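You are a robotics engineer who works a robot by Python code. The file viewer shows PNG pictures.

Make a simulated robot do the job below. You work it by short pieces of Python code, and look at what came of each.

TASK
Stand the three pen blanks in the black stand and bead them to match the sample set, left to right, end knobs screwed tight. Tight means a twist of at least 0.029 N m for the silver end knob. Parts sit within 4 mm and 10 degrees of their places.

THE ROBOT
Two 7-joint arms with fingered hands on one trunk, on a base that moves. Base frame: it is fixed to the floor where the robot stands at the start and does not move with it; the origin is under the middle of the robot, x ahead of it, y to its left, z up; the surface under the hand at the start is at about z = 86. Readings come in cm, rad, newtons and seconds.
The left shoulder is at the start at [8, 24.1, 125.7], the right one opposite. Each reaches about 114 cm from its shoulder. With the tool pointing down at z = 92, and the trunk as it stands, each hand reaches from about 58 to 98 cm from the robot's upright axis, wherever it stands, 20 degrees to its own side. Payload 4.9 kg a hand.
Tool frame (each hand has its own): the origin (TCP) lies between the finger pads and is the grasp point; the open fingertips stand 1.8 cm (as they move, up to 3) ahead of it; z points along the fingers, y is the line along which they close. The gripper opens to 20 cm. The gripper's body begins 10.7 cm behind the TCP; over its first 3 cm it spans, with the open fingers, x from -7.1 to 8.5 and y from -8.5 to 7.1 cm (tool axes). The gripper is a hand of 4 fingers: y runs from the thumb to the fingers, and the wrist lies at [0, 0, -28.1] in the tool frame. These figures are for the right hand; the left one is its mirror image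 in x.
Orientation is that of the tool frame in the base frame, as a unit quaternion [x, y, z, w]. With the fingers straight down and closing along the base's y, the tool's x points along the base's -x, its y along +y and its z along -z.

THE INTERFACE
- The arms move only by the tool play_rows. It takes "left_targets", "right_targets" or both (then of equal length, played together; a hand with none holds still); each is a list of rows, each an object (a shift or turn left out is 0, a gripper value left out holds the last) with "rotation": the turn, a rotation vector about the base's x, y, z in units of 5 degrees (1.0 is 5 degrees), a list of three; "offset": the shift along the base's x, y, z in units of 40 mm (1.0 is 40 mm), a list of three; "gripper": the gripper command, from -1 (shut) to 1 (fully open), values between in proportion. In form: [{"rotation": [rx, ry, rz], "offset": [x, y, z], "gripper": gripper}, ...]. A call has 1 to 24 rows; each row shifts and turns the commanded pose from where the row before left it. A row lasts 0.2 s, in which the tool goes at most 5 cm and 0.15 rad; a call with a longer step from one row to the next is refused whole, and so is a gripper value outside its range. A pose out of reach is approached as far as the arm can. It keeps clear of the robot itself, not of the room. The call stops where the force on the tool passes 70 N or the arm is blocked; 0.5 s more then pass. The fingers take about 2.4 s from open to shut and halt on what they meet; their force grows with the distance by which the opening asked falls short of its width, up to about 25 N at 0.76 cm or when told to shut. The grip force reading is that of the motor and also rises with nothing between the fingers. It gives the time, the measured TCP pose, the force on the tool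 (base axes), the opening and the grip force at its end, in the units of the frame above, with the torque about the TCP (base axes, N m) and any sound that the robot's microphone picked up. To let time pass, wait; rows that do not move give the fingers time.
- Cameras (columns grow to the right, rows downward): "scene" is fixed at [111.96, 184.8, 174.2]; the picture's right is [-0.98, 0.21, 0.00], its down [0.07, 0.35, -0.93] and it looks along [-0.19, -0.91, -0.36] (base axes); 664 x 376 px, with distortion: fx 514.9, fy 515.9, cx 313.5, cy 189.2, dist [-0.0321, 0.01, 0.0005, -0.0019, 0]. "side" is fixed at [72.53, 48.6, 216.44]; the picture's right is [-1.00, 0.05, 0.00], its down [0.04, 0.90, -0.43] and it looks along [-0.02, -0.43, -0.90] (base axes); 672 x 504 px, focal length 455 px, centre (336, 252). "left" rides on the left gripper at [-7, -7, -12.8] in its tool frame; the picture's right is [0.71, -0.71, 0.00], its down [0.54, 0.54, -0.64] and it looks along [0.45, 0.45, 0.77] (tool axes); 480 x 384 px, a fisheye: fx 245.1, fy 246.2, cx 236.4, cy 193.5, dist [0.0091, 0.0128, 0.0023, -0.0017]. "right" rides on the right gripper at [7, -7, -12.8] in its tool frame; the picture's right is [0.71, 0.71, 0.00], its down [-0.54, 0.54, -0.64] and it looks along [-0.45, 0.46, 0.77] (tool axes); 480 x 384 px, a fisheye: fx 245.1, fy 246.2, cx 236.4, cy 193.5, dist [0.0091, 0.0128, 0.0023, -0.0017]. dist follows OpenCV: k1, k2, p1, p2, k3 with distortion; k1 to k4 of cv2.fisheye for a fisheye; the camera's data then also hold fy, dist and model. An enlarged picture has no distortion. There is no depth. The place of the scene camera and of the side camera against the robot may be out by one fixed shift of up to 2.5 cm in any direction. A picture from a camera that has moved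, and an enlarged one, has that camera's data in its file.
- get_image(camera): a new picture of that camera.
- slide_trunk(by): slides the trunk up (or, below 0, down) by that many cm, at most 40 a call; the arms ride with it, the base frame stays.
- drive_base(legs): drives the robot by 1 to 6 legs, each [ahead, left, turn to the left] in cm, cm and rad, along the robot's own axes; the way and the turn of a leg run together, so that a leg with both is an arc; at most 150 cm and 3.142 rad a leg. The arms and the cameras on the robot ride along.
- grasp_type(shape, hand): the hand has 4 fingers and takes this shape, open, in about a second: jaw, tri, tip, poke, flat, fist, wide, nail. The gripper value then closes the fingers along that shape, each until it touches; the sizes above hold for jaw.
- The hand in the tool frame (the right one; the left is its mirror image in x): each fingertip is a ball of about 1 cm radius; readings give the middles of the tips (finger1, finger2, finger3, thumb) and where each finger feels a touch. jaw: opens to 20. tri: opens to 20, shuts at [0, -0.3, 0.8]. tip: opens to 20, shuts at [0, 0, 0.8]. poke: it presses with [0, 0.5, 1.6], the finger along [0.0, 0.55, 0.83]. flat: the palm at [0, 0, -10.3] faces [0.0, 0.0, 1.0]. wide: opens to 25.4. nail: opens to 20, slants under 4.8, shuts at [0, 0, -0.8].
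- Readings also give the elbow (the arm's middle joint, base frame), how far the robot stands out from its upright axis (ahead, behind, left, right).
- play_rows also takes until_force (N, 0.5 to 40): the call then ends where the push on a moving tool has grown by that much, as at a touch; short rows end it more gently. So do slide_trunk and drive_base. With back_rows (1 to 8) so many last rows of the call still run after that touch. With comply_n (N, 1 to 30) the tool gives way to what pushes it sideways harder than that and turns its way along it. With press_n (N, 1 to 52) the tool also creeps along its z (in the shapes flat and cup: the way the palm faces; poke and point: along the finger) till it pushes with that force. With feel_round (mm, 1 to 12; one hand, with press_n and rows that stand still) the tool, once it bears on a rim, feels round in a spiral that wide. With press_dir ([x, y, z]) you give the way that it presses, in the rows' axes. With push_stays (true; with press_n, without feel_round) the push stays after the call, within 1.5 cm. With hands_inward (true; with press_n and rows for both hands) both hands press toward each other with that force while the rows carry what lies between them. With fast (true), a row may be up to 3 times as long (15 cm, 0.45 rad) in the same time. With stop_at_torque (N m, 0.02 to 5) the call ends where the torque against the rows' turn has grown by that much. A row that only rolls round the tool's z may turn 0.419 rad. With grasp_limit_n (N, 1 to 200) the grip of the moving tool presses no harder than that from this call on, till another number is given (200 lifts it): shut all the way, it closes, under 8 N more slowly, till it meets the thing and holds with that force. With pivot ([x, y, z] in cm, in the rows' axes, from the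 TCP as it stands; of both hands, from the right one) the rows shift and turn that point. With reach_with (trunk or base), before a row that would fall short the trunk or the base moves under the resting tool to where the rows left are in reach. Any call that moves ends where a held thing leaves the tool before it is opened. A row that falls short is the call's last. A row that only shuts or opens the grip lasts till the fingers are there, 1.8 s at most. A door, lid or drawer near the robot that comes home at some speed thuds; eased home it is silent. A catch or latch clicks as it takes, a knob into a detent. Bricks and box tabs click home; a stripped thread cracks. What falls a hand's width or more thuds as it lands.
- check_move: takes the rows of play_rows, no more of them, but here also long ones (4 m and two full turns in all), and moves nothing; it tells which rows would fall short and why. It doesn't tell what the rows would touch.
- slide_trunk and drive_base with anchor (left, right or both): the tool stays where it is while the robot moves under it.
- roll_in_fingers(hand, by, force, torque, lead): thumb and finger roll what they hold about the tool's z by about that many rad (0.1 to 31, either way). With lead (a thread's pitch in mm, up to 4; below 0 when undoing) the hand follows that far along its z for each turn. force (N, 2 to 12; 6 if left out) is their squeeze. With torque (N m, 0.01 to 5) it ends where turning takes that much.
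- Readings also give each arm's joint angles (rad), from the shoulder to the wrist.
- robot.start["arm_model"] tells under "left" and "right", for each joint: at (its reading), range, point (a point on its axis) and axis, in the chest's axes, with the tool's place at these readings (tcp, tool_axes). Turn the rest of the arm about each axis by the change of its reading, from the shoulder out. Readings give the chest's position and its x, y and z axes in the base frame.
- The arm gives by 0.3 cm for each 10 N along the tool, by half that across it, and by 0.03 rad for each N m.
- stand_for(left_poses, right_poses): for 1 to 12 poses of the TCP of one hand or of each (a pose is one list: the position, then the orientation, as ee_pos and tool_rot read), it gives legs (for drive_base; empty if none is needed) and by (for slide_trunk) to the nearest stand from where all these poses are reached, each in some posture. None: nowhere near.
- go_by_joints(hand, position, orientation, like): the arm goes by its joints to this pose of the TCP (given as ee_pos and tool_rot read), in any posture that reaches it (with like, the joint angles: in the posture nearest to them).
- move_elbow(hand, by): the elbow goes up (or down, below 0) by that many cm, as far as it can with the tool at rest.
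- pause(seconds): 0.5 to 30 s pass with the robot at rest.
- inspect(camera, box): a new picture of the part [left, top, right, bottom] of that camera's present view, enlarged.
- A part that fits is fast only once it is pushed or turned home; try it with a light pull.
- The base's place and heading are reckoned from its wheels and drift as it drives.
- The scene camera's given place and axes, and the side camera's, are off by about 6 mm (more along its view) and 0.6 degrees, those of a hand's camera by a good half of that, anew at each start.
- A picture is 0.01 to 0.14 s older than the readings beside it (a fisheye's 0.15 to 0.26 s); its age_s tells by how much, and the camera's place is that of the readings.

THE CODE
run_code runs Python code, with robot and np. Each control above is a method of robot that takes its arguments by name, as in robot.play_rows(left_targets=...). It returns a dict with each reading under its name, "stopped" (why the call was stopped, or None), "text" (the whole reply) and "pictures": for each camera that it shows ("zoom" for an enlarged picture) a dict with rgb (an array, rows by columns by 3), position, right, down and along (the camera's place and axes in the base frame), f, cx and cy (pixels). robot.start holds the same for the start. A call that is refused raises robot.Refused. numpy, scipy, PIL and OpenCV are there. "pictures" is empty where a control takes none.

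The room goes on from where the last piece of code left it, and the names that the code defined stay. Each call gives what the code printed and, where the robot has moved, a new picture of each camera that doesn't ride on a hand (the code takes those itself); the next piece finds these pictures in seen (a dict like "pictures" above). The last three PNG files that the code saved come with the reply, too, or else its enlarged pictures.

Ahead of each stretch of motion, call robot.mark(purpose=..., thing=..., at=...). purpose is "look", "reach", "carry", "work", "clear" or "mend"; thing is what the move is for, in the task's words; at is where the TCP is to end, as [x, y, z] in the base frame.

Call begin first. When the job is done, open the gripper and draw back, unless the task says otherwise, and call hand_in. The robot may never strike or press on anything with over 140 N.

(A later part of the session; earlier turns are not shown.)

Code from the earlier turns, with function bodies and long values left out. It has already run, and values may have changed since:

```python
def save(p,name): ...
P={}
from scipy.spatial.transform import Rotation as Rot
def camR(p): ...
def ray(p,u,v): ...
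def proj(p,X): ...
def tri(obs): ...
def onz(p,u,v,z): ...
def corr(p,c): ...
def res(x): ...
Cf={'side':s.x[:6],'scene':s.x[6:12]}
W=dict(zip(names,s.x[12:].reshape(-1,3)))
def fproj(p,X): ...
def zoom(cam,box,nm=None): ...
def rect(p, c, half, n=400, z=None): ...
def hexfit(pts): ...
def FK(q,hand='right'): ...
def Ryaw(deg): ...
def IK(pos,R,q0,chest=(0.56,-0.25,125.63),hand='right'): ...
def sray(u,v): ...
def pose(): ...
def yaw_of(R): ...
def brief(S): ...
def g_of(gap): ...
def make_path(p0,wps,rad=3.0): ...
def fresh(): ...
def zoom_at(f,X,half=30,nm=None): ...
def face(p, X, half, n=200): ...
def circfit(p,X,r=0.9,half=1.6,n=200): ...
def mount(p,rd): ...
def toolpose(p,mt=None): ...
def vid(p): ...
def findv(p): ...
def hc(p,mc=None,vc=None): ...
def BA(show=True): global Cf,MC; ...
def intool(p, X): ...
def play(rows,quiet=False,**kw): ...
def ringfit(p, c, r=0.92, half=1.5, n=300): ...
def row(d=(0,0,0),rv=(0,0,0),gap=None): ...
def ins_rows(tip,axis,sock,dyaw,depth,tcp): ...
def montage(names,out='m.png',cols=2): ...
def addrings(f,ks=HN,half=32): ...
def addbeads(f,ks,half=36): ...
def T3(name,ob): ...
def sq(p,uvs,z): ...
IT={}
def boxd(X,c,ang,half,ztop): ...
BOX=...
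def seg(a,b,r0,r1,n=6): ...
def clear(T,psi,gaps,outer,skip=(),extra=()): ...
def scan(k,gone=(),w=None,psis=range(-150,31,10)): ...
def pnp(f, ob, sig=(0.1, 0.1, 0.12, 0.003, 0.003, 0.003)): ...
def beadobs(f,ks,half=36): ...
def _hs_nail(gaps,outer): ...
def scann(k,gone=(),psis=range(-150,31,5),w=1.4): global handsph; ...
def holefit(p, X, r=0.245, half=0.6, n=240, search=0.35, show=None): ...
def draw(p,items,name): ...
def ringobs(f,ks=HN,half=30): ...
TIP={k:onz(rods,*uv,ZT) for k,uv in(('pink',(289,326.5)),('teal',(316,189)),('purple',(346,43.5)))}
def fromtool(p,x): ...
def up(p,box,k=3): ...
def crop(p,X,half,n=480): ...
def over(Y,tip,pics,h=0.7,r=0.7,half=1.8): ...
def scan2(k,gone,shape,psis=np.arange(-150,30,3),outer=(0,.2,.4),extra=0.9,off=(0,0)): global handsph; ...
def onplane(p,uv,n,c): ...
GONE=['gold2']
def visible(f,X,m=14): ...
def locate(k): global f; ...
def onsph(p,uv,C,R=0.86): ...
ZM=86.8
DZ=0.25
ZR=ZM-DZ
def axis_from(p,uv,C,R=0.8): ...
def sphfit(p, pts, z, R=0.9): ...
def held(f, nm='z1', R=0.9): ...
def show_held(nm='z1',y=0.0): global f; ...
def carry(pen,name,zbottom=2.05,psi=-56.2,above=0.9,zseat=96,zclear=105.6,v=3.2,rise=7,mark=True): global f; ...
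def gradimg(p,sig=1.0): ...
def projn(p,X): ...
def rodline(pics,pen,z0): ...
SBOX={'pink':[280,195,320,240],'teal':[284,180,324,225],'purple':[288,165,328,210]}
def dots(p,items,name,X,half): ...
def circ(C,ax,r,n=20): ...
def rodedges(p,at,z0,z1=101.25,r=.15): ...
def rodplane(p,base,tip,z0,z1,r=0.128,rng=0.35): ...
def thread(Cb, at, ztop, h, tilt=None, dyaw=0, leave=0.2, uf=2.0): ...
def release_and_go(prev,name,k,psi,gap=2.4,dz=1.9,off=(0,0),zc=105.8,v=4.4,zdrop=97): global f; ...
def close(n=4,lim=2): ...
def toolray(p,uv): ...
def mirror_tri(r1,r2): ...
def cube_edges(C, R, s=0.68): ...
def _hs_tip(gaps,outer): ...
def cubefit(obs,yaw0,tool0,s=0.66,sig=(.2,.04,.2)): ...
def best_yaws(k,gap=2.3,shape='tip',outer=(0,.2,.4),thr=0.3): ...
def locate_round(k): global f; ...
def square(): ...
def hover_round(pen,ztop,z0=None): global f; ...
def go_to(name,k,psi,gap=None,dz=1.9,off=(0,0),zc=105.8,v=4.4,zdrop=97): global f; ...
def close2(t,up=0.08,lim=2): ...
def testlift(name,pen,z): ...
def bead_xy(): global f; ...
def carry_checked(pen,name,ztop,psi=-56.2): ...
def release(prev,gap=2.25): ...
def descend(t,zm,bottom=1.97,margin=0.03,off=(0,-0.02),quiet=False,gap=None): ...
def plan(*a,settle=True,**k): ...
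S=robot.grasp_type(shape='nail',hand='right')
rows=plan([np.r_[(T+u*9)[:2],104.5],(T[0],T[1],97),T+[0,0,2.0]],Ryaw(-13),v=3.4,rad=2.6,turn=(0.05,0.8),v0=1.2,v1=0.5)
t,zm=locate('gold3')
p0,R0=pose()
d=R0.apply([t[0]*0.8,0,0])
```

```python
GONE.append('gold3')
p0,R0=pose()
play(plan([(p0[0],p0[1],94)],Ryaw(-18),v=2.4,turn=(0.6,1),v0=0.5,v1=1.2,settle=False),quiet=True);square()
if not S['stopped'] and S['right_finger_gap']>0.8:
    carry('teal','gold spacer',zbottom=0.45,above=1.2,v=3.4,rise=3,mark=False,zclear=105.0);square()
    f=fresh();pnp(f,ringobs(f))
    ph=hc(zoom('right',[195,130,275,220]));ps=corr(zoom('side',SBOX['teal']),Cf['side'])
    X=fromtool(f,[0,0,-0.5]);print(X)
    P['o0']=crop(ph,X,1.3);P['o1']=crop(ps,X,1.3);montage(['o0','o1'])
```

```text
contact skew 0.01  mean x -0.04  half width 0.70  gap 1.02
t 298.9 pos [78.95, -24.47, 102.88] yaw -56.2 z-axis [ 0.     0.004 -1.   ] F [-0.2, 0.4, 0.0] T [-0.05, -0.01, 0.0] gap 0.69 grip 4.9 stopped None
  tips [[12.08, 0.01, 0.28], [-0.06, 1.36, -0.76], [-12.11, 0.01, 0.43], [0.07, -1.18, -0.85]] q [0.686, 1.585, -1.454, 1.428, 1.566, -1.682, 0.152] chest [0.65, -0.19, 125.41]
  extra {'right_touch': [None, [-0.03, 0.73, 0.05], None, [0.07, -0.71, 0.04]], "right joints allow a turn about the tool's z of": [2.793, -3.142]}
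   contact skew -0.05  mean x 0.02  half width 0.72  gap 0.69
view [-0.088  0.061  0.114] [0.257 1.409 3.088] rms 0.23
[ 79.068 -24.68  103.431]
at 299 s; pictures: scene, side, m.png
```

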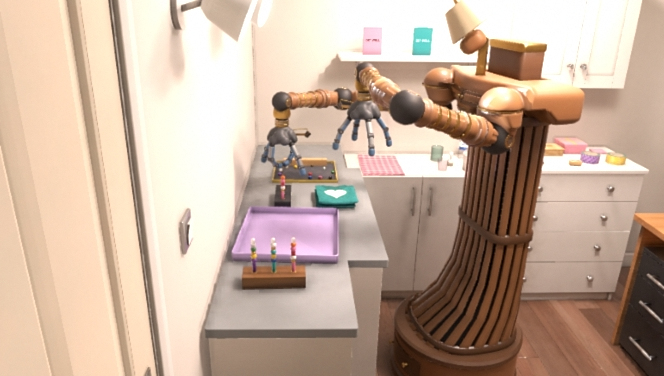

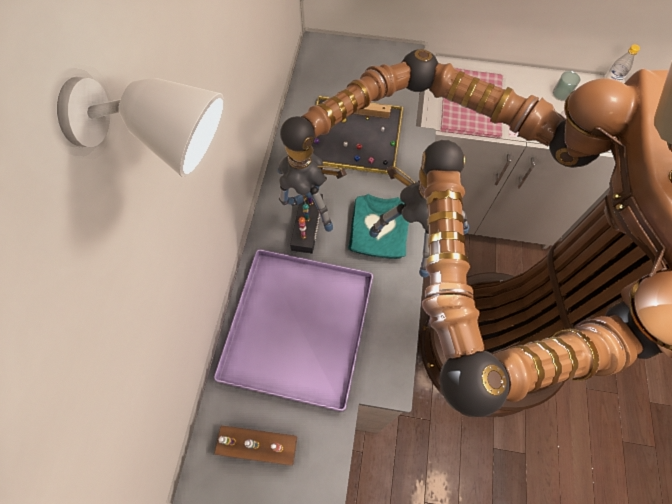

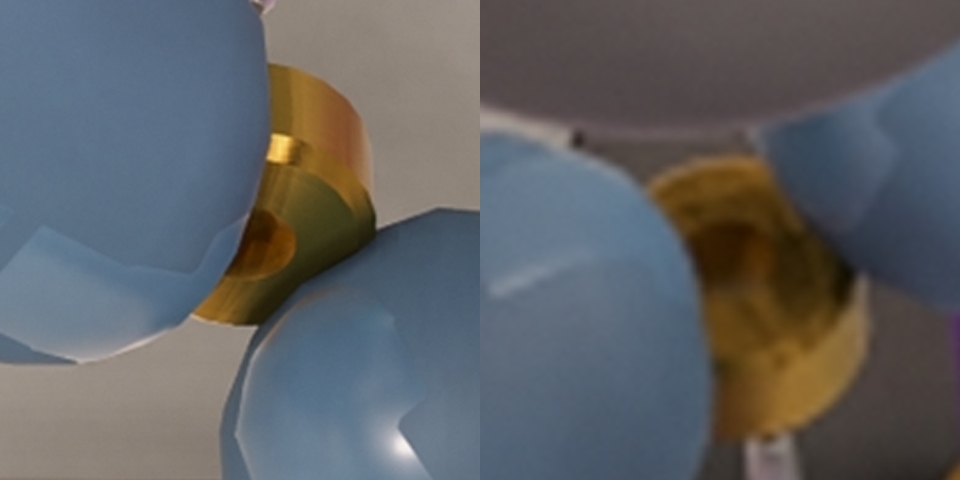

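```python
H,e=tri([(P['o0'],252,245),(P['o1'],255,260)]);print(H,e,intool(f,H))
ztop=98.62
at0=rodline([(ph,101.1),(ps,101.1)],'teal',ztop+0.4);mid=at0((101.1+ztop+0.4)/2);b=W['h_teal'];at=lambda z:b+(mid-b)*(z-b[2])/(mid[2]-b[2])
print(at(101.5),at0(101.5),at(ztop),TIP['teal'])
up=np.array([0,0,1.])
for p,nm in((ph,'o2'),(ps,'o3')):
    dots(p,[(circ(H,up,.245),(0,255,0)),(circ(H,up,.6,30),(0,255,255)),(circ(H-[0,0,.1],up,.7,30),(0,255,255)),(circ(H-[0,0,.6],up,.7,30),(255,0,255)),(rodedges(p,at,ztop+.3,r=.128),(0,0,255)),(circ(at(ztop),up,.245,12),(255,255,0))],nm,H-[0,0,2],2.3)
montage(['o2','o3'])
```

```text
[ 79.012 -24.565 103.501] [np.float64(0.055300449801504864), np.float64(0.05530044980148388)] [ 0.128  0.018 -0.57 ]
[ 78.924 -24.616 101.5  ] [ 78.915 -24.611 101.5  ] [ 78.906 -24.582  98.62 ] [ 78.879 -24.587 101.5  ]
at 299 s; pictures: m.png
```

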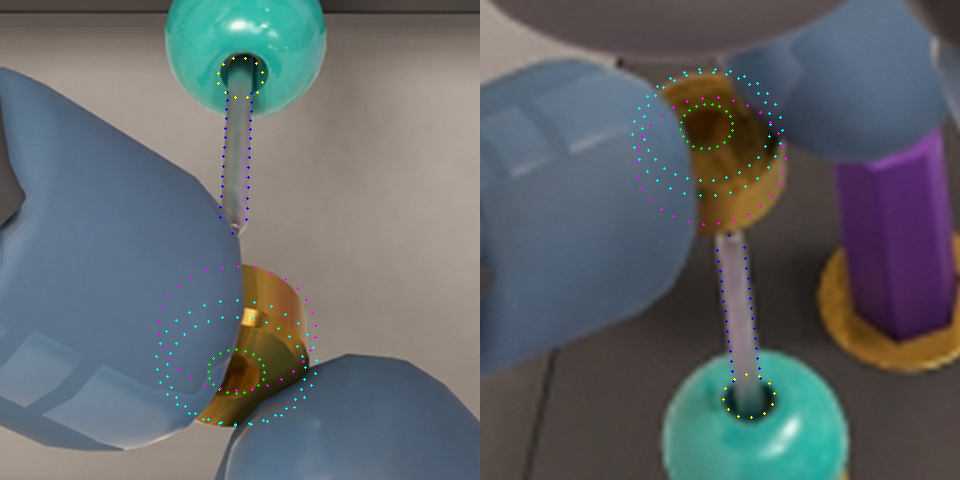

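```python
TIP['teal']=at(101.5)
thread(H-[0,0,0.74],at,ztop,0.74,leave=0.15);square()
f=fresh()
c=zoom('right',[195,130,275,220],'s3');b=zoom('scene',[270,170,300,200],'s2')
montage(['s2','s3'],cols=2)
best_yaws('white1',2.25,thr=0.0)
```

```text
14 rows; shift [-0.087 -0.051  0.   ] turn [0. 0. 0.] down 3.99
t 302.0 pos [78.87, -24.62, 98.92] yaw -56.2 z-axis [ 0.     0.004 -1.   ] F [-0.2, -0.3, 0.7] T [0.01, 0.02, 0.0] gap 0.65 grip 4.4 stopped None
  tips [[12.08, 0.01, 0.28], [-0.02, 1.32, -0.84], [-12.11, 0.01, 0.43], [0.01, -1.28, -0.84]] q [0.693, 1.545, -1.494, 1.44, 1.531, -1.637, 0.154] chest [0.57, -0.18, 125.4]
  extra {'right_touch': [None, [0.04, 0.71, 0.09], None, [-0.04, -0.55, -0.07]], "right joints allow a turn about the tool's z of": [2.793, -3.142]}
went down 3.96
   contact skew 0.04  mean x 0.00  half width 0.63  gap 0.65
white1 [(21, 0.05)]
  best (0.05, np.int64(21), [(0.05, 'rim+u'), (0.05, 'rim-v')])
at 302 s; pictures: scene, side, s3.png, s2.png, m.png
```

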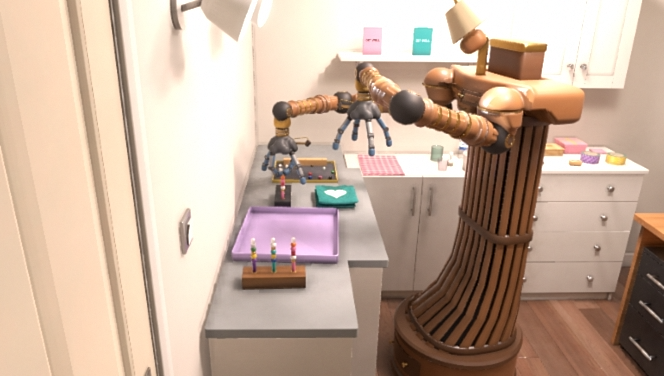

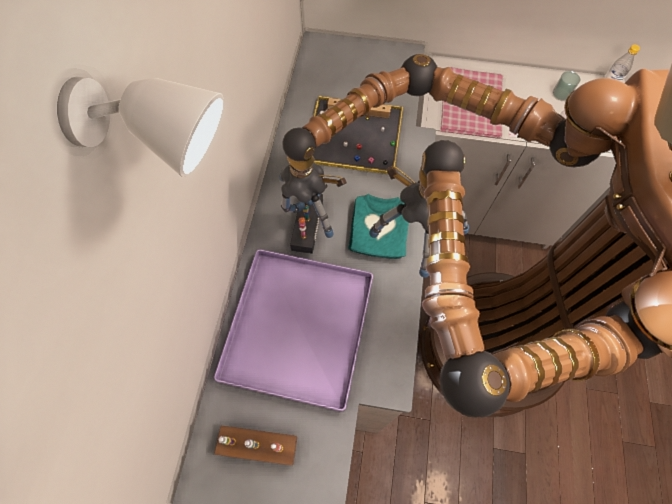

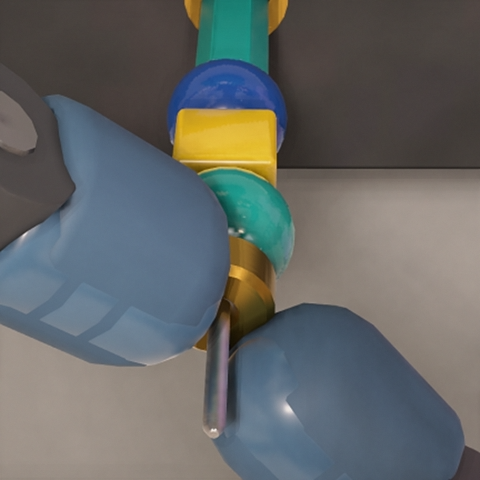

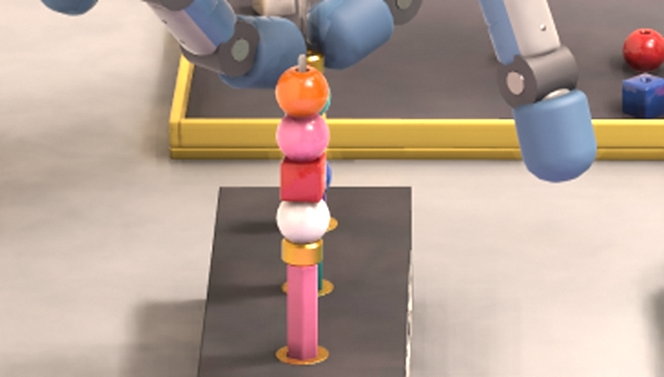

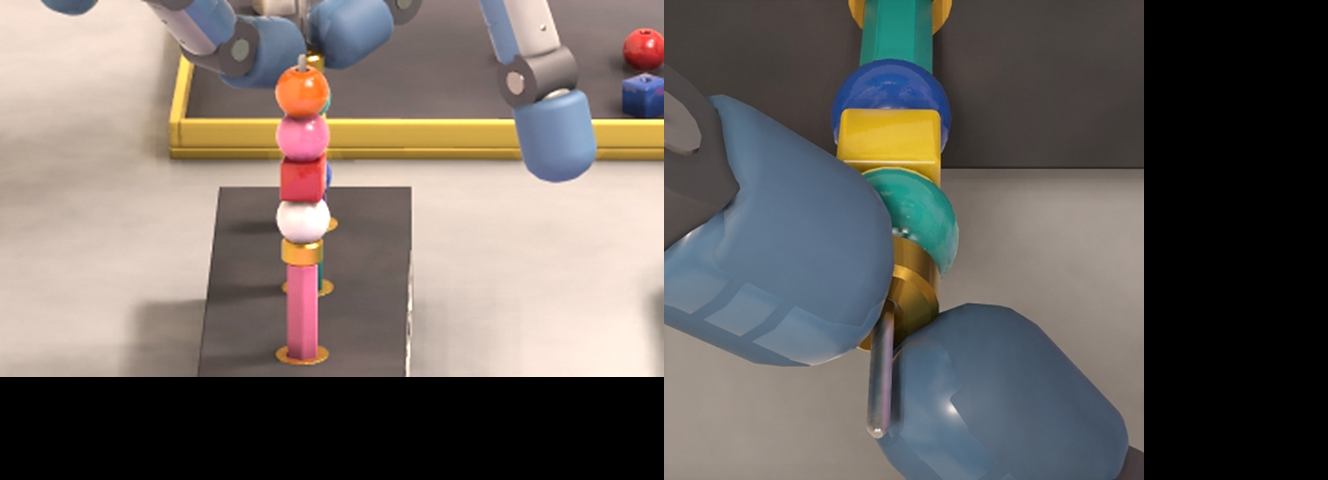

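```python
print(BOX)
T=np.r_[IT['white1']['c'][:2],ZM+1.95]
for ps in range(-180,91,6):
    a=clear(T,ps,(1.2,2.25),(0,.2),tuple(GONE)+('white1',))
    if min(a[0][0],a[1][0])>-0.6:print(ps,a)
b=zoom('side',[305,90,365,135],'s2')
```

```text
{'rack': (array([ 59.11, -72.1 ]), -12.1, (11.6, 1.46), 90.25), 'rim+u': (array([ 76.828, -64.538]), -12.1, (0.2, 15), 87.95), 'rim-u': (array([ 45.922, -57.977]), -12.1, (0.2, 15), 87.95), 'rim+v': (array([ 64.482, -46.755]), -12.1, (16, 0.2), 87.95), 'rim-v': (array([ 58.268, -75.76 ]), -12.1, (16, 0.2), 87.95), 'stand': (array([ 78.8 , -24.57]), -11, (3.5, 10), 90.72), 'shirt': (array([ 55.3, -22. ]), -11, (9.5, 11), 90.3), 'wall': (array([ 95.26 , -61.331]), -12.1, (5, 100), 200), 'cab': (array([ 10, -95]), -12.1, (26, 26), 88)}
-162 [(0.14, 'rim+u'), (0.02, 'rack')]
-156 [(-0.03, 'rim+u'), (0.48, 'rim-v')]
-150 [(-0.18, 'rim+u'), (0.96, 'rim-v')]
-144 [(-0.31, 'rim+u'), (1.73, 'rim-v')]
-138 [(-0.44, 'rim+u'), (2.53, 'rim-v')]
-132 [(-0.56, 'rim+u'), (3.21, 'rim-v')]
-72 [(-0.56, 'rim+u'), (2.23, 'knobC')]
-24 [(-0.29, 'rack'), (-0.57, 'wall')]
18 [(0.14, 'rim+u'), (0.02, 'rack')]
24 [(-0.03, 'rim+u'), (0.48, 'rim-v')]
30 [(-0.18, 'rim+u'), (0.96, 'rim-v')]
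36 [(-0.31, 'rim+u'), (1.73, 'rim-v')]
42 [(-0.44, 'rim+u'), (2.53, 'rim-v')]
48 [(-0.56, 'rim+u'), (3.21, 'rim-v')]
at 302 s; pictures: s2.png
```

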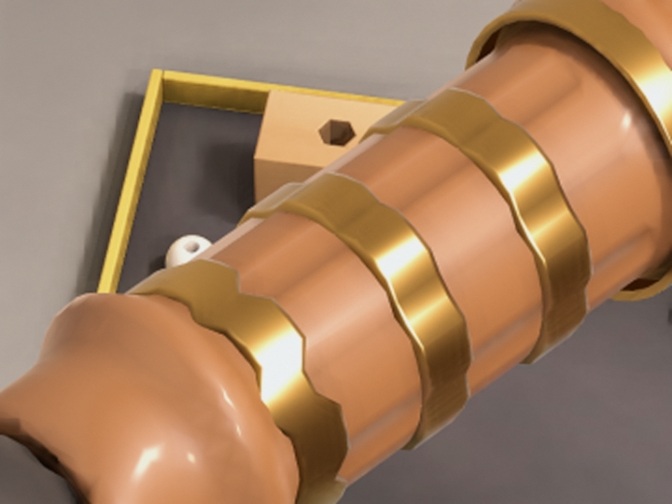

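```python
release('gold spacer',gap=2.4)
p0,R0=pose()
play(plan([(p0[0],p0[1],105.6)],R0,v=3.0,v0=0.8,v1=1.0,settle=False),quiet=True)
k='white1';T=np.r_[IT[k]['c'][:2],ZR+1.95]
robot.mark(purpose='reach',thing='white round bead',at=T.tolist())
S=robot.grasp_type(shape='tip',hand='right');brief(S)
U=np.array([np.cos(np.radians(-12.1)),np.sin(np.radians(-12.1)),0]);V=np.array([-U[1],U[0],0])
def uvz(u,v,z): return U*u+V*v+[0,0,z]
def trace(rows):
    p,R=pose();out=[]
    for r in rows:
        p=p+4*np.array(r.get('offset',[0,0,0]));R=Rot.from_rotvec(np.radians(5)*np.array(r.get('rotation',[0,0,0])))*R;out.append((p.copy(),yaw_of(R)))
    return out
rows=plan([uvz(82,-40,104.5),(T[0],T[1],97.5),T+[0,0,2.6]],Ryaw(21.5),v=3.8,rad=2.6,turn=(0.0,0.62),v0=1.2,v1=0.5)
rows[0]['gripper']=g_of(2.2)
for p,y in trace(rows):print((p@U).round(1),(p@V).round(1),p[2].round(1),round(y),clear(p+[0,0,DZ],y,(2.2,),(0,),tuple(GONE)+(k,)))
```

```text
t 305.8 pos [78.92, -24.7, 105.53] yaw -56.2 z-axis [ 0.     0.004 -1.   ] F [1.0, 0.4, 0.0] T [-0.02, 0.02, 0.0] gap 19.07 grip 0.1 stopped None
  tips [[14.53, 0.02, -1.2], [0.0, 10.8, 0.87], [-14.58, -0.02, -1.27], [0.03, -10.68, 0.85]] q [0.684, 1.623, -1.433, 1.419, 1.599, -1.709, 0.15] chest [0.73, -0.22, 125.1]
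82.3 -9.3 105.5 -52 [(9, ''), (6.36, 'wall')]
82.3 -12.2 105.4 -46 [(9, ''), (5.39, 'wall')]
82.3 -15.4 105.3 -38 [(9, ''), (4.49, 'wall')]
82.2 -18.6 105.2 -31 [(9, ''), (3.8, 'wall')]
82.2 -21.8 105.1 -24 [(9, ''), (3.35, 'wall')]
82.2 -25.0 105.0 -16 [(9, ''), (3.13, 'wall')]
82.1 -28.2 104.9 -9 [(9, ''), (3.15, 'wall')]
82.1 -31.4 104.8 -1 [(9, ''), (3.41, 'wall')]
82.1 -34.6 104.7 6 [(9, ''), (3.92, 'wall')]
82.0 -37.8 104.6 13 [(9, ''), (4.64, 'wall')]
82.3 -40.9 103.9 21 [(9, ''), (5.25, 'wall')]
83.2 -44.0 102.5 21 [(9, ''), (4.51, 'wall')]
84.1 -47.2 100.9 21 [(9, ''), (3.59, 'wall')]
85.0 -50.3 99.4 21 [(8.83, 'rack'), (2.66, 'wall')]
85.9 -53.2 97.5 21 [(6.29, 'rack'), (1.8, 'wall')]
86.1 -54.0 94.4 21 [(3.53, 'rack'), (1.56, 'wall')]
86.1 -54.0 92.2 21 [(2.13, 'rack'), (1.56, 'wall')]
86.1 -54.0 91.1 21 [(1.79, 'rim+u'), (1.56, 'wall')]
86.1 -54.0 91.1 21 [(1.79, 'rim+u'), (1.56, 'wall')]
at 306 s; pictures: scene, side
```

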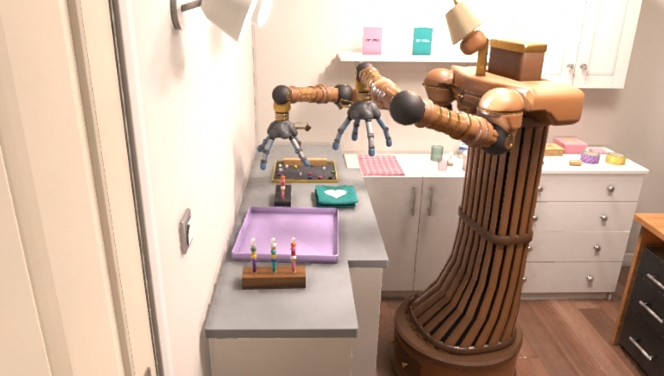

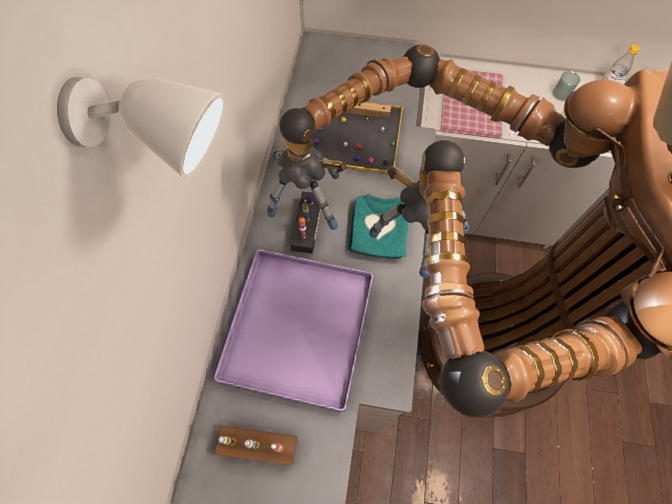

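```python
play(rows,until_force=None) if False else play(rows)
t,zm=locate_round('white1')
p=hc(zoom('right',[170,90,310,230]));X=W['white1']
u0,v0=X@U,X@V;print(u0,v0)
dots(p,[([uvz(88.47,v,87.95) for v in np.arange(-60,-48,.25)],(255,0,0)),([uvz(u,-56.65,90.25) for u in np.arange(78,84.5,.25)]+[uvz(84.5,v,90.25) for v in np.arange(-59.5,-56.65,.25)],(0,0,255)),(circ(X,X-p['position'],.9,30),(0,255,0))],'o0',X,5.5)
save(P['o0'],'o0.png')
```

```text
t 310.2 pos [72.91, -70.92, 91.26] yaw 21.3 z-axis [ 0.002 -0.002 -1.   ] F [0.1, -0.1, 0.9] T [-0.01, 0.03, 0.0] gap 2.17 grip 0.2 stopped None
  tips [[14.53, 0.02, -1.2], [-0.07, 1.98, 0.77], [-14.35, 0.04, -1.13], [-0.03, -2.1, 0.81]] q [1.105, 1.454, -1.51, 0.997, 1.435, -1.55, -2.054] chest [0.59, -0.23, 125.8]
  extra {"right joints allow a turn about the tool's z of": [5.061, -0.873]}
skip red 0.9103167339876747 0.037467129608965186
skip purple 0.8952138601017657 0.01080200525308825
view [ 0.069 -0.034 -0.056] [-0.916 -1.089 -0.617] rms 0.08
fit 0.897 0.004 in tool [-0.013  0.03   3.632] mat at 4.68
86.13704159097095 -54.054252377588625
at 310 s; pictures: scene, side, d1.png, o0.png
```

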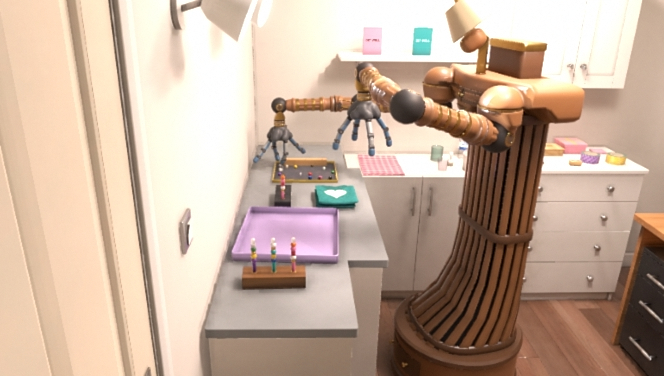

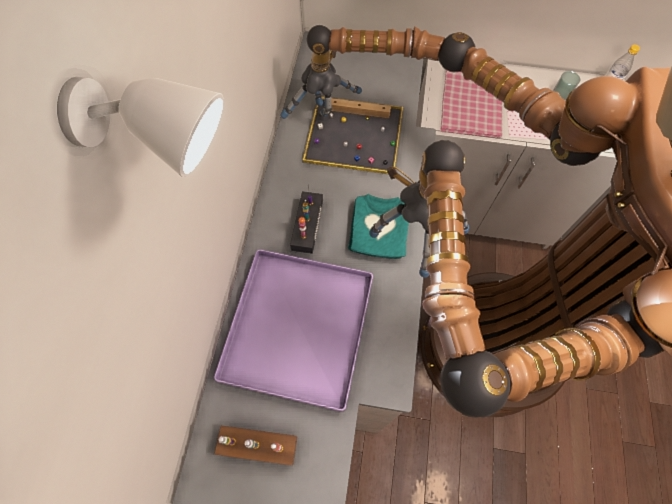

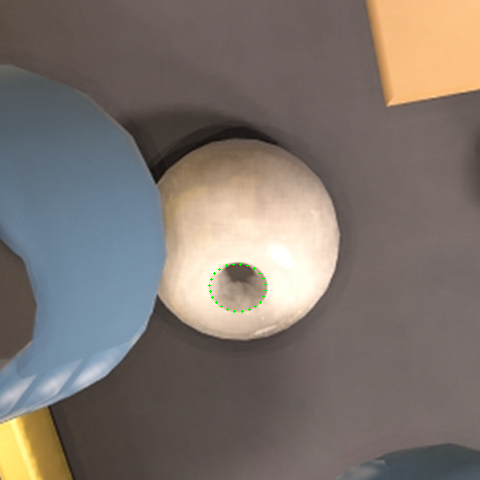

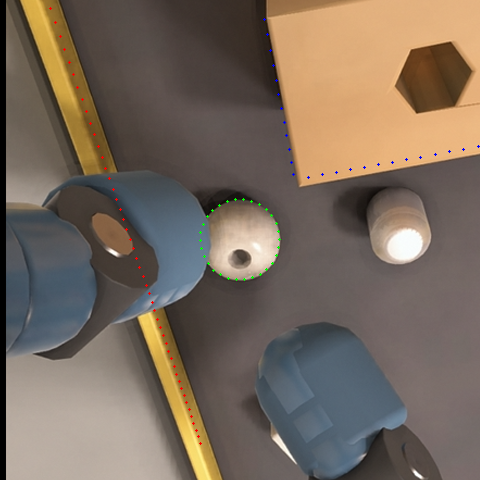

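```python
descend(t,zm,margin=0.02,off=(0,-0.1))
t,zm=locate_round('white1')
b=zoom('side',[280,60,380,135],'s2')
```

```text
t 312.0 pos [72.83, -70.77, 88.4] yaw 21.3 z-axis [ 0.002 -0.002 -1.   ] F [-1.0, 0.0, -0.1] T [0.0, 0.0, 0.0] gap 2.18 grip 0.1 stopped None
  tips [[14.4, 0.1, -1.15], [-0.07, 1.98, 0.77], [-14.35, 0.04, -1.13], [-0.03, -2.1, 0.81]] q [1.103, 1.419, -1.517, 0.99, 1.41, -1.524, -2.056] chest [0.59, -0.23, 125.8]
  extra {"right joints allow a turn about the tool's z of": [5.061, -0.873]}
skip red 0.8726360366452346 0.05069374530696672
view [ 0.161 -0.1    0.031] [ 0.003 -2.622 -2.578] rms 0.19
fit 0.894 0.004 in tool [ 0.05  -0.164  0.926] mat at 1.98
at 312 s; pictures: scene, side, d1.png, s2.png
```

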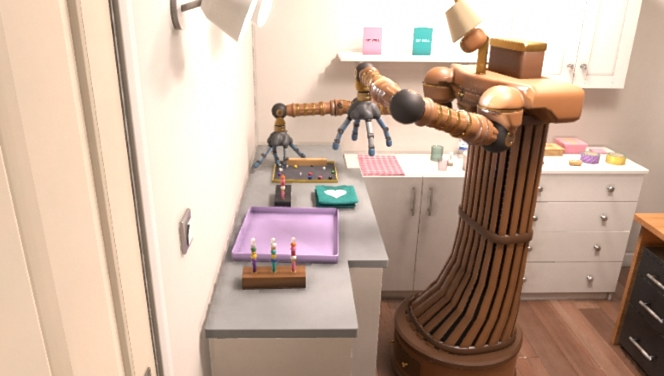

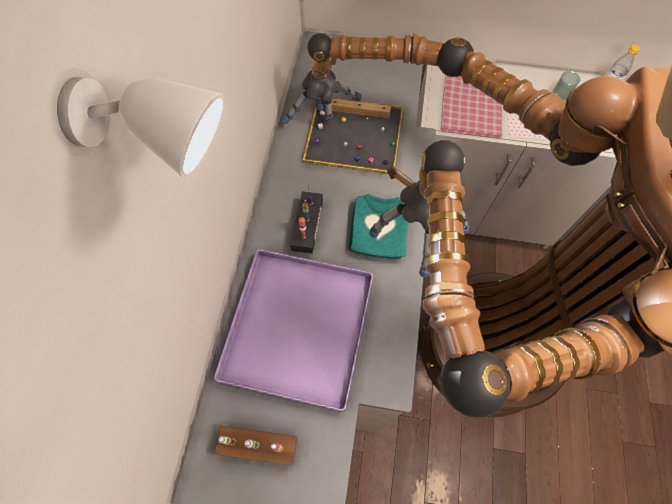

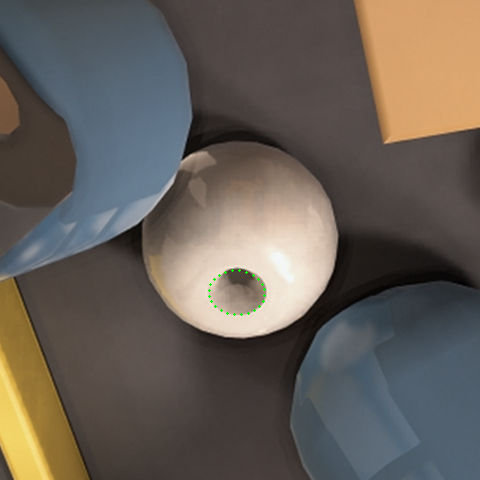

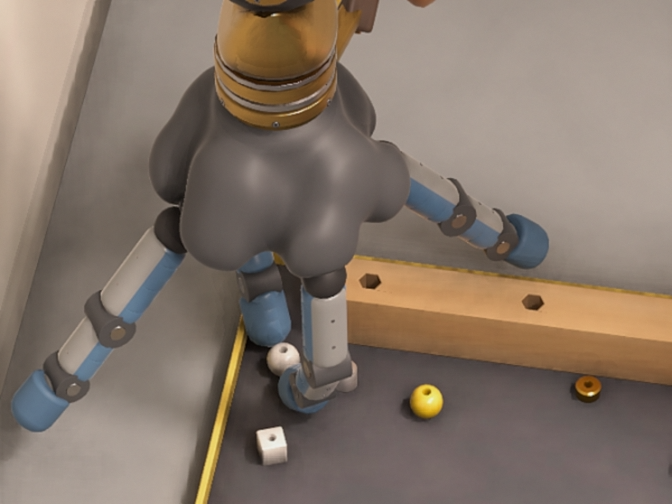

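```python
p0,R0=pose();d=R0.apply([t[0]*0.9,-0.08,0]);d[2]=0.1
play([dict(row(d),gripper=-1)]+[dict(row([0,0,0.001]),gripper=-1)]*2,grasp_limit_n=2);square();show_held()
```

```text
t 313.1 pos [72.82, -70.95, 88.47] yaw 21.3 z-axis [ 0.002 -0.002 -1.   ] F [0.0, 0.2, 0.1] T [-0.01, -0.01, -0.01] gap 1.28 grip 2.2 stopped None
  tips [[14.04, 0.06, -0.92], [0.0, 1.54, 0.76], [-13.66, 0.02, -0.6], [0.07, -1.72, 0.74]] q [1.101, 1.419, -1.517, 0.984, 1.41, -1.524, -2.059] chest [0.61, -0.24, 125.8]
  extra {'left_mean force': [0.32, -0.18, -0.3], 'right_mean force': [0.04, 0.08, 0.64], 'right_touch': [None, [-0.01, 0.72, 1.04], None, [-0.04, -0.79, 1.01]], "right joints allow a turn about the tool's z of": [5.061, -0.873]}
   contact skew 0.01  mean x -0.03  half width 0.76  gap 1.28
   bead at y=0.00: [-0.183  0.     1.237] 0.9 0.005
at 313 s; pictures: scene, side, z1.png
```

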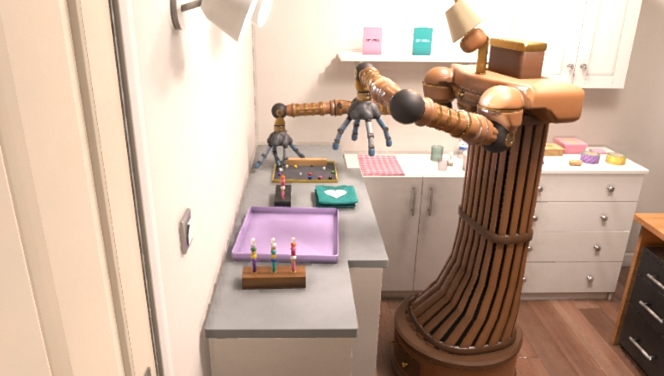

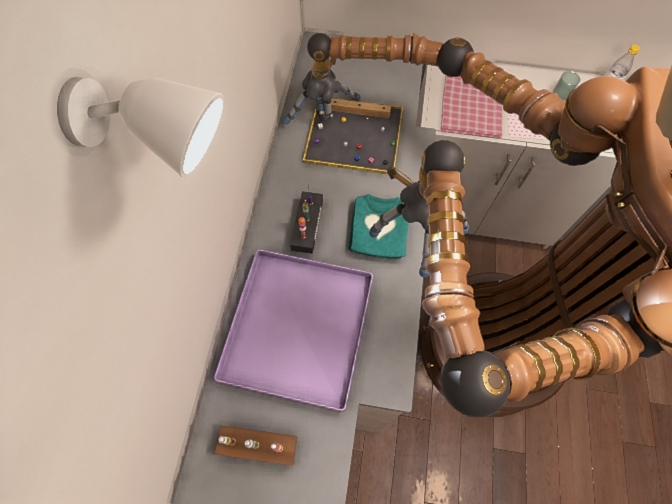

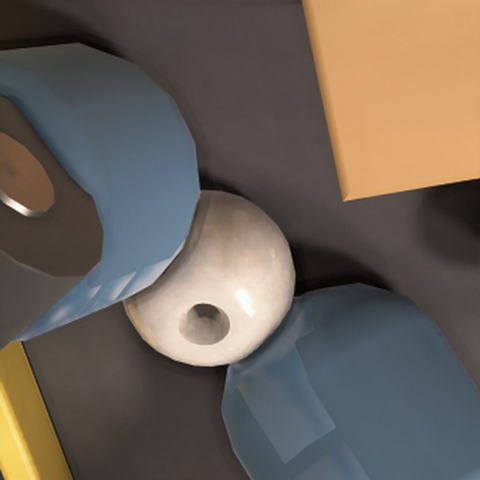

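```python
b00=bead_xy()
testlift('white round bead','teal',101.2);b0=bead_xy();print(b0-b00)
```

```text
t 314.0 pos [72.81, -70.9, 88.92] yaw 21.3 z-axis [ 0.002 -0.002 -1.   ] F [0.9, 0.1, 0.7] T [-0.02, 0.0, -0.04] gap 1.24 grip 1.7 stopped None
  tips [[13.6, -0.06, -0.56], [0.0, 1.54, 0.76], [-13.78, -0.05, -0.56], [-0.08, -1.52, 0.88]] q [1.105, 1.422, -1.511, 0.993, 1.41, -1.531, -2.054] chest [0.59, -0.23, 125.8]
  extra {'right_touch': [None, [0.0, 0.76, 1.0], None, [-0.03, -0.77, 0.96]], "right joints allow a turn about the tool's z of": [5.061, -0.873]}
   contact skew 0.01  mean x -0.01  half width 0.77  gap 1.24
   bead at y=-0.03: [-0.107 -0.03   1.115] 0.899 0.007
[ 0.038  0.    -0.052]
at 314 s; pictures: scene, side, z1.png
```

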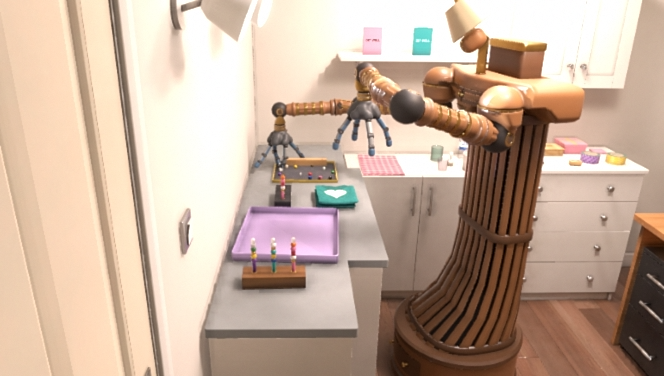

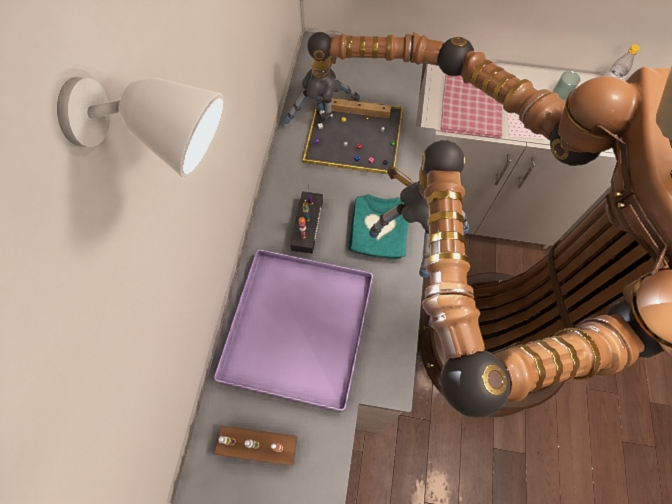

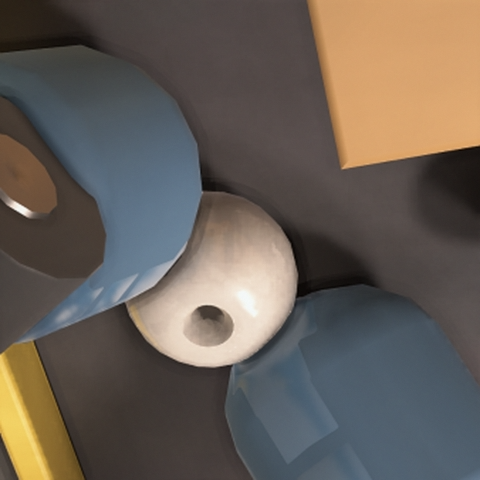

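```python
GONE.append('white1')
p0,R0=pose()
play(plan([(p0[0],p0[1],95)],R0,v=2.6,v0=0.5,v1=1.2),quiet=True);b1=bead_xy();print('drift',b1-b0);square()
if not S['stopped'] and np.linalg.norm(b1-b0)<0.12:
    T=np.array([*TIP['teal'][:2],101.25+1.05+2.05]);p0,R0=pose()
    rows=plan([(p0[0],p0[1],97.5),uvz(82.2,-44,105.4),(T[0],T[1],105.6),T],Ryaw(-56.2),v=3.5,rad=3,turn=(0.24,0.92),v0=0.3,v1=0.5)
    cl=[clear(p+[0,0,DZ],y,(1.3,),(0,),tuple(GONE))[1][0] for p,y in trace(rows)];print(len(rows),cl)
    if min(cl)>1.4:
        play(rows);square()
        if not S['stopped']:C,ah,at=hover_round('teal',99.36)
```

```text
drift [-0.002 -0.    -0.001]
   contact skew 0.04  mean x -0.01  half width 0.79  gap 1.24
19 [1.61, 1.87, 2.64, 3.62, 4.59, 4.41, 3.83, 3.33, 3.05, 3.02, 3.22, 3.66, 4.33, 5.21, 6.3, 7.04, 7.04, 7.03, 7.03]
t 319.2 pos [78.92, -24.65, 104.45] yaw -56.2 z-axis [-0.002  0.001 -1.   ] F [0.6, -0.5, 0.1] T [-0.01, 0.0, 0.0] gap 1.24 grip 1.8 stopped None
  tips [[13.6, -0.06, -0.56], [0.0, 1.54, 0.76], [-13.78, -0.05, -0.56], [-0.08, -1.52, 0.88]] q [0.681, 1.602, -1.442, 1.419, 1.578, -1.702, 0.15] chest [0.81, -0.14, 125.45]
  extra {'right_touch': [None, [0.02, 0.77, 1.01], None, [0.02, -0.86, 1.07]], "right joints allow a turn about the tool's z of": [2.793, -3.142]}
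   contact skew 0.00  mean x 0.02  half width 0.81  gap 1.24
view [-0.066  0.007  0.11 ] [-0.73   1.075  1.608] rms 0.26
centre [ 78.978 -24.808 103.391] fit [0.901 0.013 0.902 0.007] [0.06 0.06] tool [-0.066 -0.034  1.144]
axis hand [0.011 0.002 1.   ] side [-0.018  0.016  1.   ] 1.98 2.0
rod tip [ 78.855 -24.646 101.5  ] [ 78.854 -24.645 101.5  ] at stack [ 78.855 -24.615  99.36 ] socket [ 78.864 -24.498  90.68 ] [ 78.856 -24.49   90.679]
at 319 s; pictures: scene, side, z1.png, m.png
```

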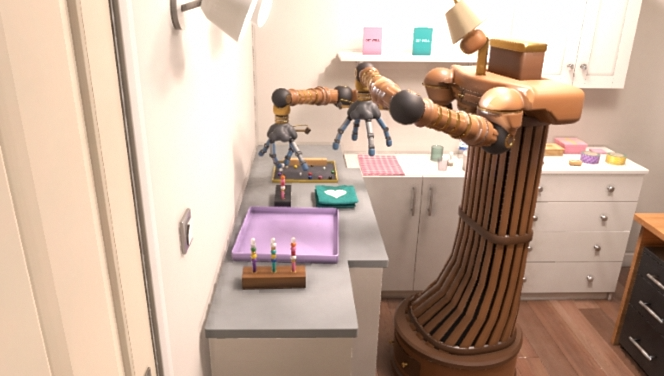

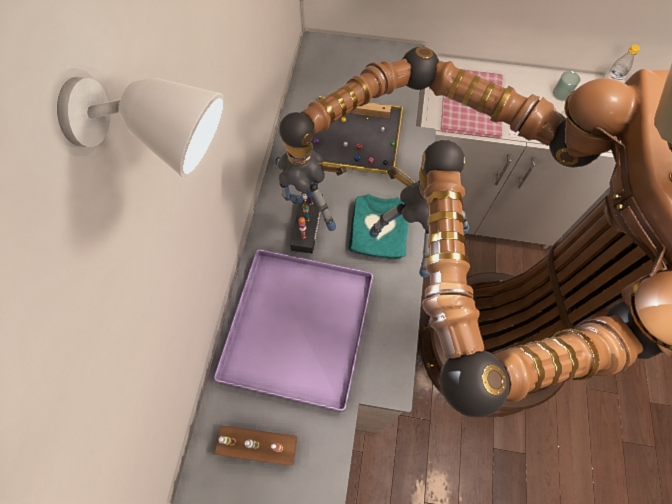

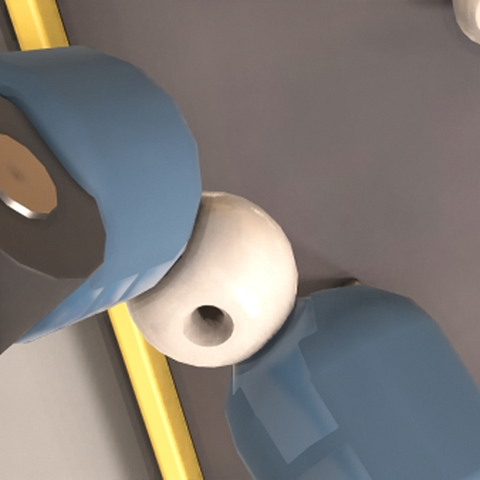

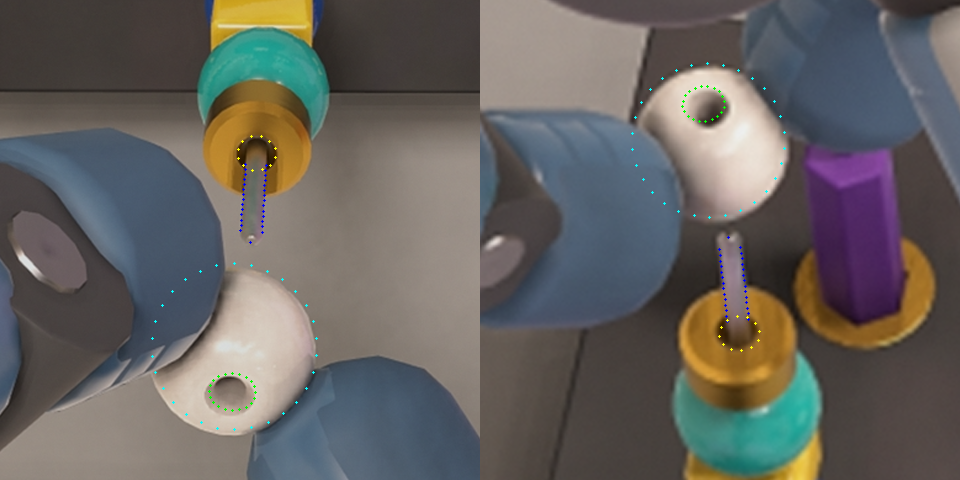

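```python
thread(C-0.8*ah,at,99.36,1.6,leave=0.12);square()
f=fresh()
c=zoom('right',[195,130,275,210],'s3')
best_yaws('purple',2.25,thr=0.2)
```

```text
12 rows; shift [-0.115  0.164  0.   ] turn [0. 0. 0.] down 3.11
t 321.9 pos [78.83, -24.4, 101.4] yaw -56.2 z-axis [ 0.  0. -1.] F [-0.8, -0.4, -0.3] T [-0.04, 0.01, -0.02] gap 1.24 grip 1.6 stopped None
  tips [[13.6, -0.06, -0.56], [0.0, 1.54, 0.76], [-13.78, -0.05, -0.56], [-0.08, -1.52, 0.88]] q [0.686, 1.574, -1.473, 1.435, 1.557, -1.665, 0.157] chest [0.81, -0.13, 125.43]
  extra {'right_touch': [None, [-0.05, 0.8, 0.99], None, [0.0, -0.79, 1.0]], "right joints allow a turn about the tool's z of": [2.793, -3.142]}
went down 3.05
   contact skew -0.03  mean x -0.03  half width 0.80  gap 1.24
purple [(-48, 0.31), (-45, 0.41), (-42, 0.51), (-39, 0.62), (-36, 0.73), (-33, 0.5), (-30, 0.25), (6, 0.27), (9, 0.52), (12, 0.73), (15, 0.61), (18, 0.51), (21, 0.4), (24, 0.31), (27, 0.22)]
  best (0.73, np.int64(-36), [(0.73, 'rim+u'), (0.8, 'wall')])
at 322 s; pictures: scene, side, s3.png
```

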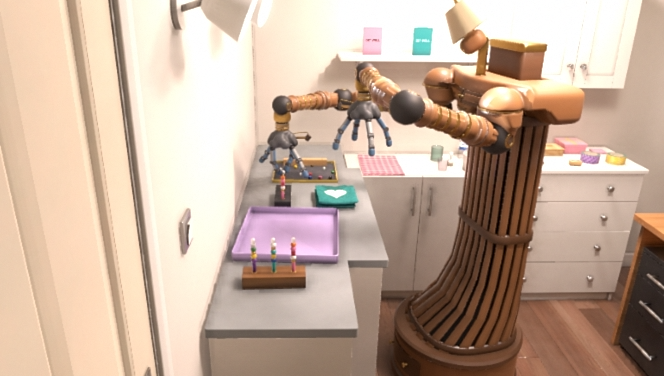

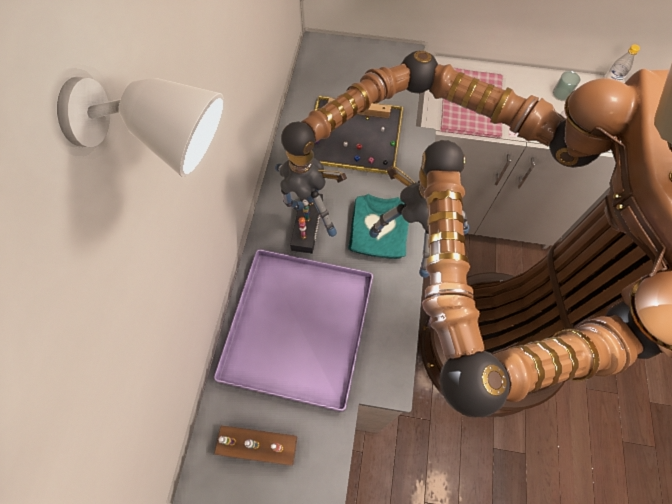

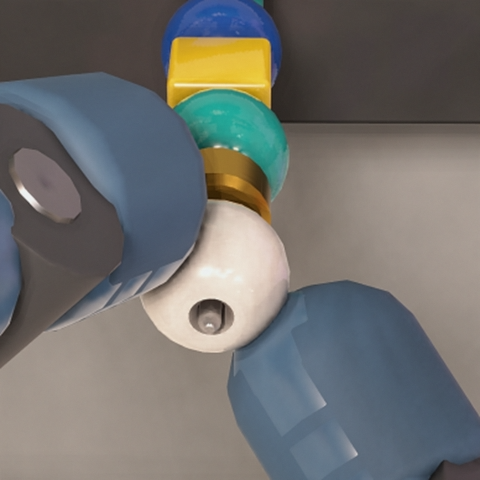

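```python
release('white round bead',gap=2.2)
f=fresh();zoom('right',[195,130,275,210],'s3')
go_to('purple round bead','purple',-44)
t,zm=locate_round('purple')
```

```text
t 326.8 pos [75.16, -58.26, 90.27] yaw -43.8 z-axis [-0.     0.004 -1.   ] F [-0.4, -0.2, -0.1] T [-0.01, 0.04, 0.01] gap 2.07 grip 0.1 stopped None
  tips [[14.67, -0.01, -1.26], [0.0, 2.13, 0.91], [-14.58, 0.02, -1.32], [0.04, -2.13, 0.8]] q [1.063, 1.431, -1.531, 1.227, 1.428, -1.555, -0.644] chest [0.63, -0.32, 125.8]
  extra {"right joints allow a turn about the tool's z of": [3.665, -2.269]}
view [ 0.061  0.084 -0.073] [ 1.535 -0.82   0.49 ] rms 0.09
fit 0.885 0.006 in tool [ 0.098 -0.018  2.603] mat at 3.65
at 327 s; pictures: scene, side, s3.png, d1.png
```

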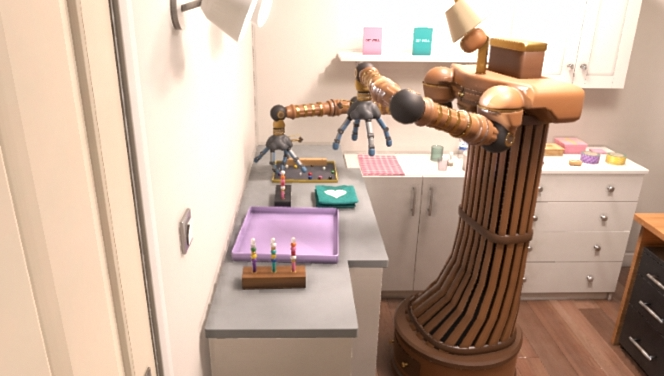

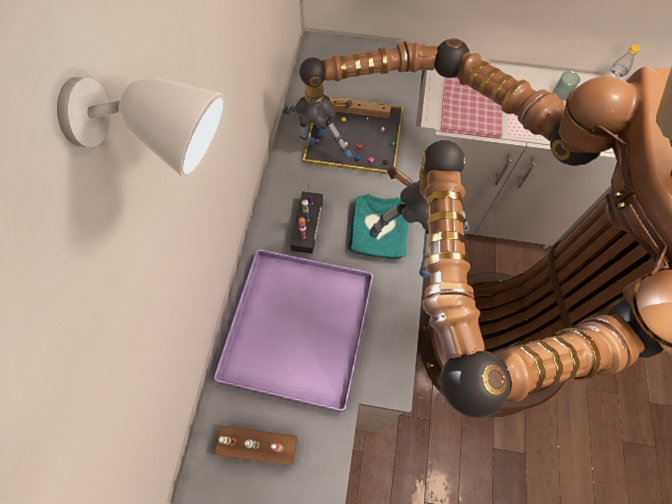

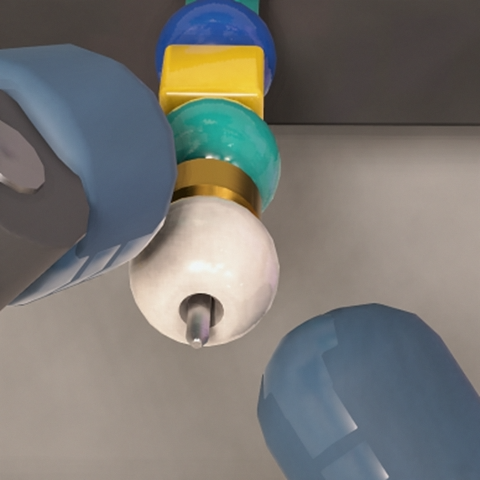

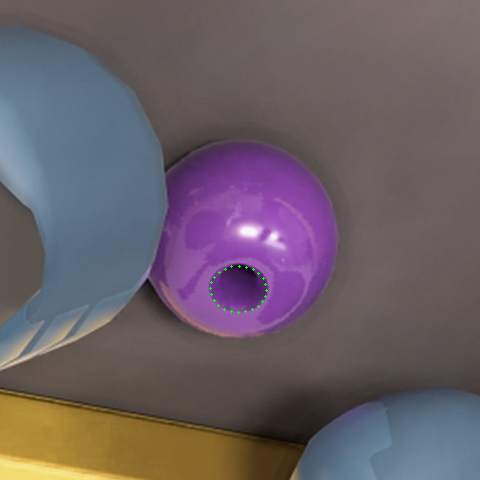

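```python
descend(t,zm,margin=0)
t,zm=locate_round('purple')
if abs(t[0])<0.2 and abs(t[1])<0.25:
    close2(t);show_held()
```

```text
t 328.4 pos [75.03, -58.19, 88.41] yaw -43.8 z-axis [-0.     0.004 -1.   ] F [0.2, 0.8, 0.4] T [0.02, -0.01, 0.03] gap 2.07 grip 0.1 stopped None
  tips [[14.67, -0.01, -1.26], [0.0, 2.13, 0.91], [-14.58, 0.02, -1.32], [0.04, -2.13, 0.8]] q [1.063, 1.426, -1.56, 1.225, 1.433, -1.527, -0.642] chest [0.62, -0.28, 125.64]
  extra {"right joints allow a turn about the tool's z of": [3.665, -2.269]}
view [ 0.013  0.041 -0.041] [ 0.747 -0.159  0.108] rms 0.05
fit 0.889 0.004 in tool [-0.012  0.011  0.955] mat at 2.01
t 329.8 pos [75.07, -58.16, 88.45] yaw -43.8 z-axis [-0.     0.004 -1.   ] F [-0.1, -0.3, -0.2] T [-0.01, 0.01, 0.01] gap 1.11 grip 1.9 stopped None
  tips [[13.76, 0.05, -0.61], [0.05, 1.51, 0.85], [-13.6, -0.02, -0.47], [0.01, -1.54, 0.79]] q [1.063, 1.428, -1.56, 1.225, 1.433, -1.527, -0.642] chest [0.62, -0.28, 125.64]
  extra {'left_mean force': [0.13, -0.03, -0.25], 'right_mean force': [0.04, -0.09, 0.28], 'right_touch': [None, [-0.14, 0.78, 1.09], None, [0.12, -0.81, 0.98]], "right joints allow a turn about the tool's z of": [3.665, -2.269]}
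   contact skew -0.13  mean x -0.01  half width 0.80  gap 1.11
   bead at y=0.00: [-0.186  0.     1.236] 0.888 0.01
at 330 s; pictures: scene, side, d1.png, z1.png
```

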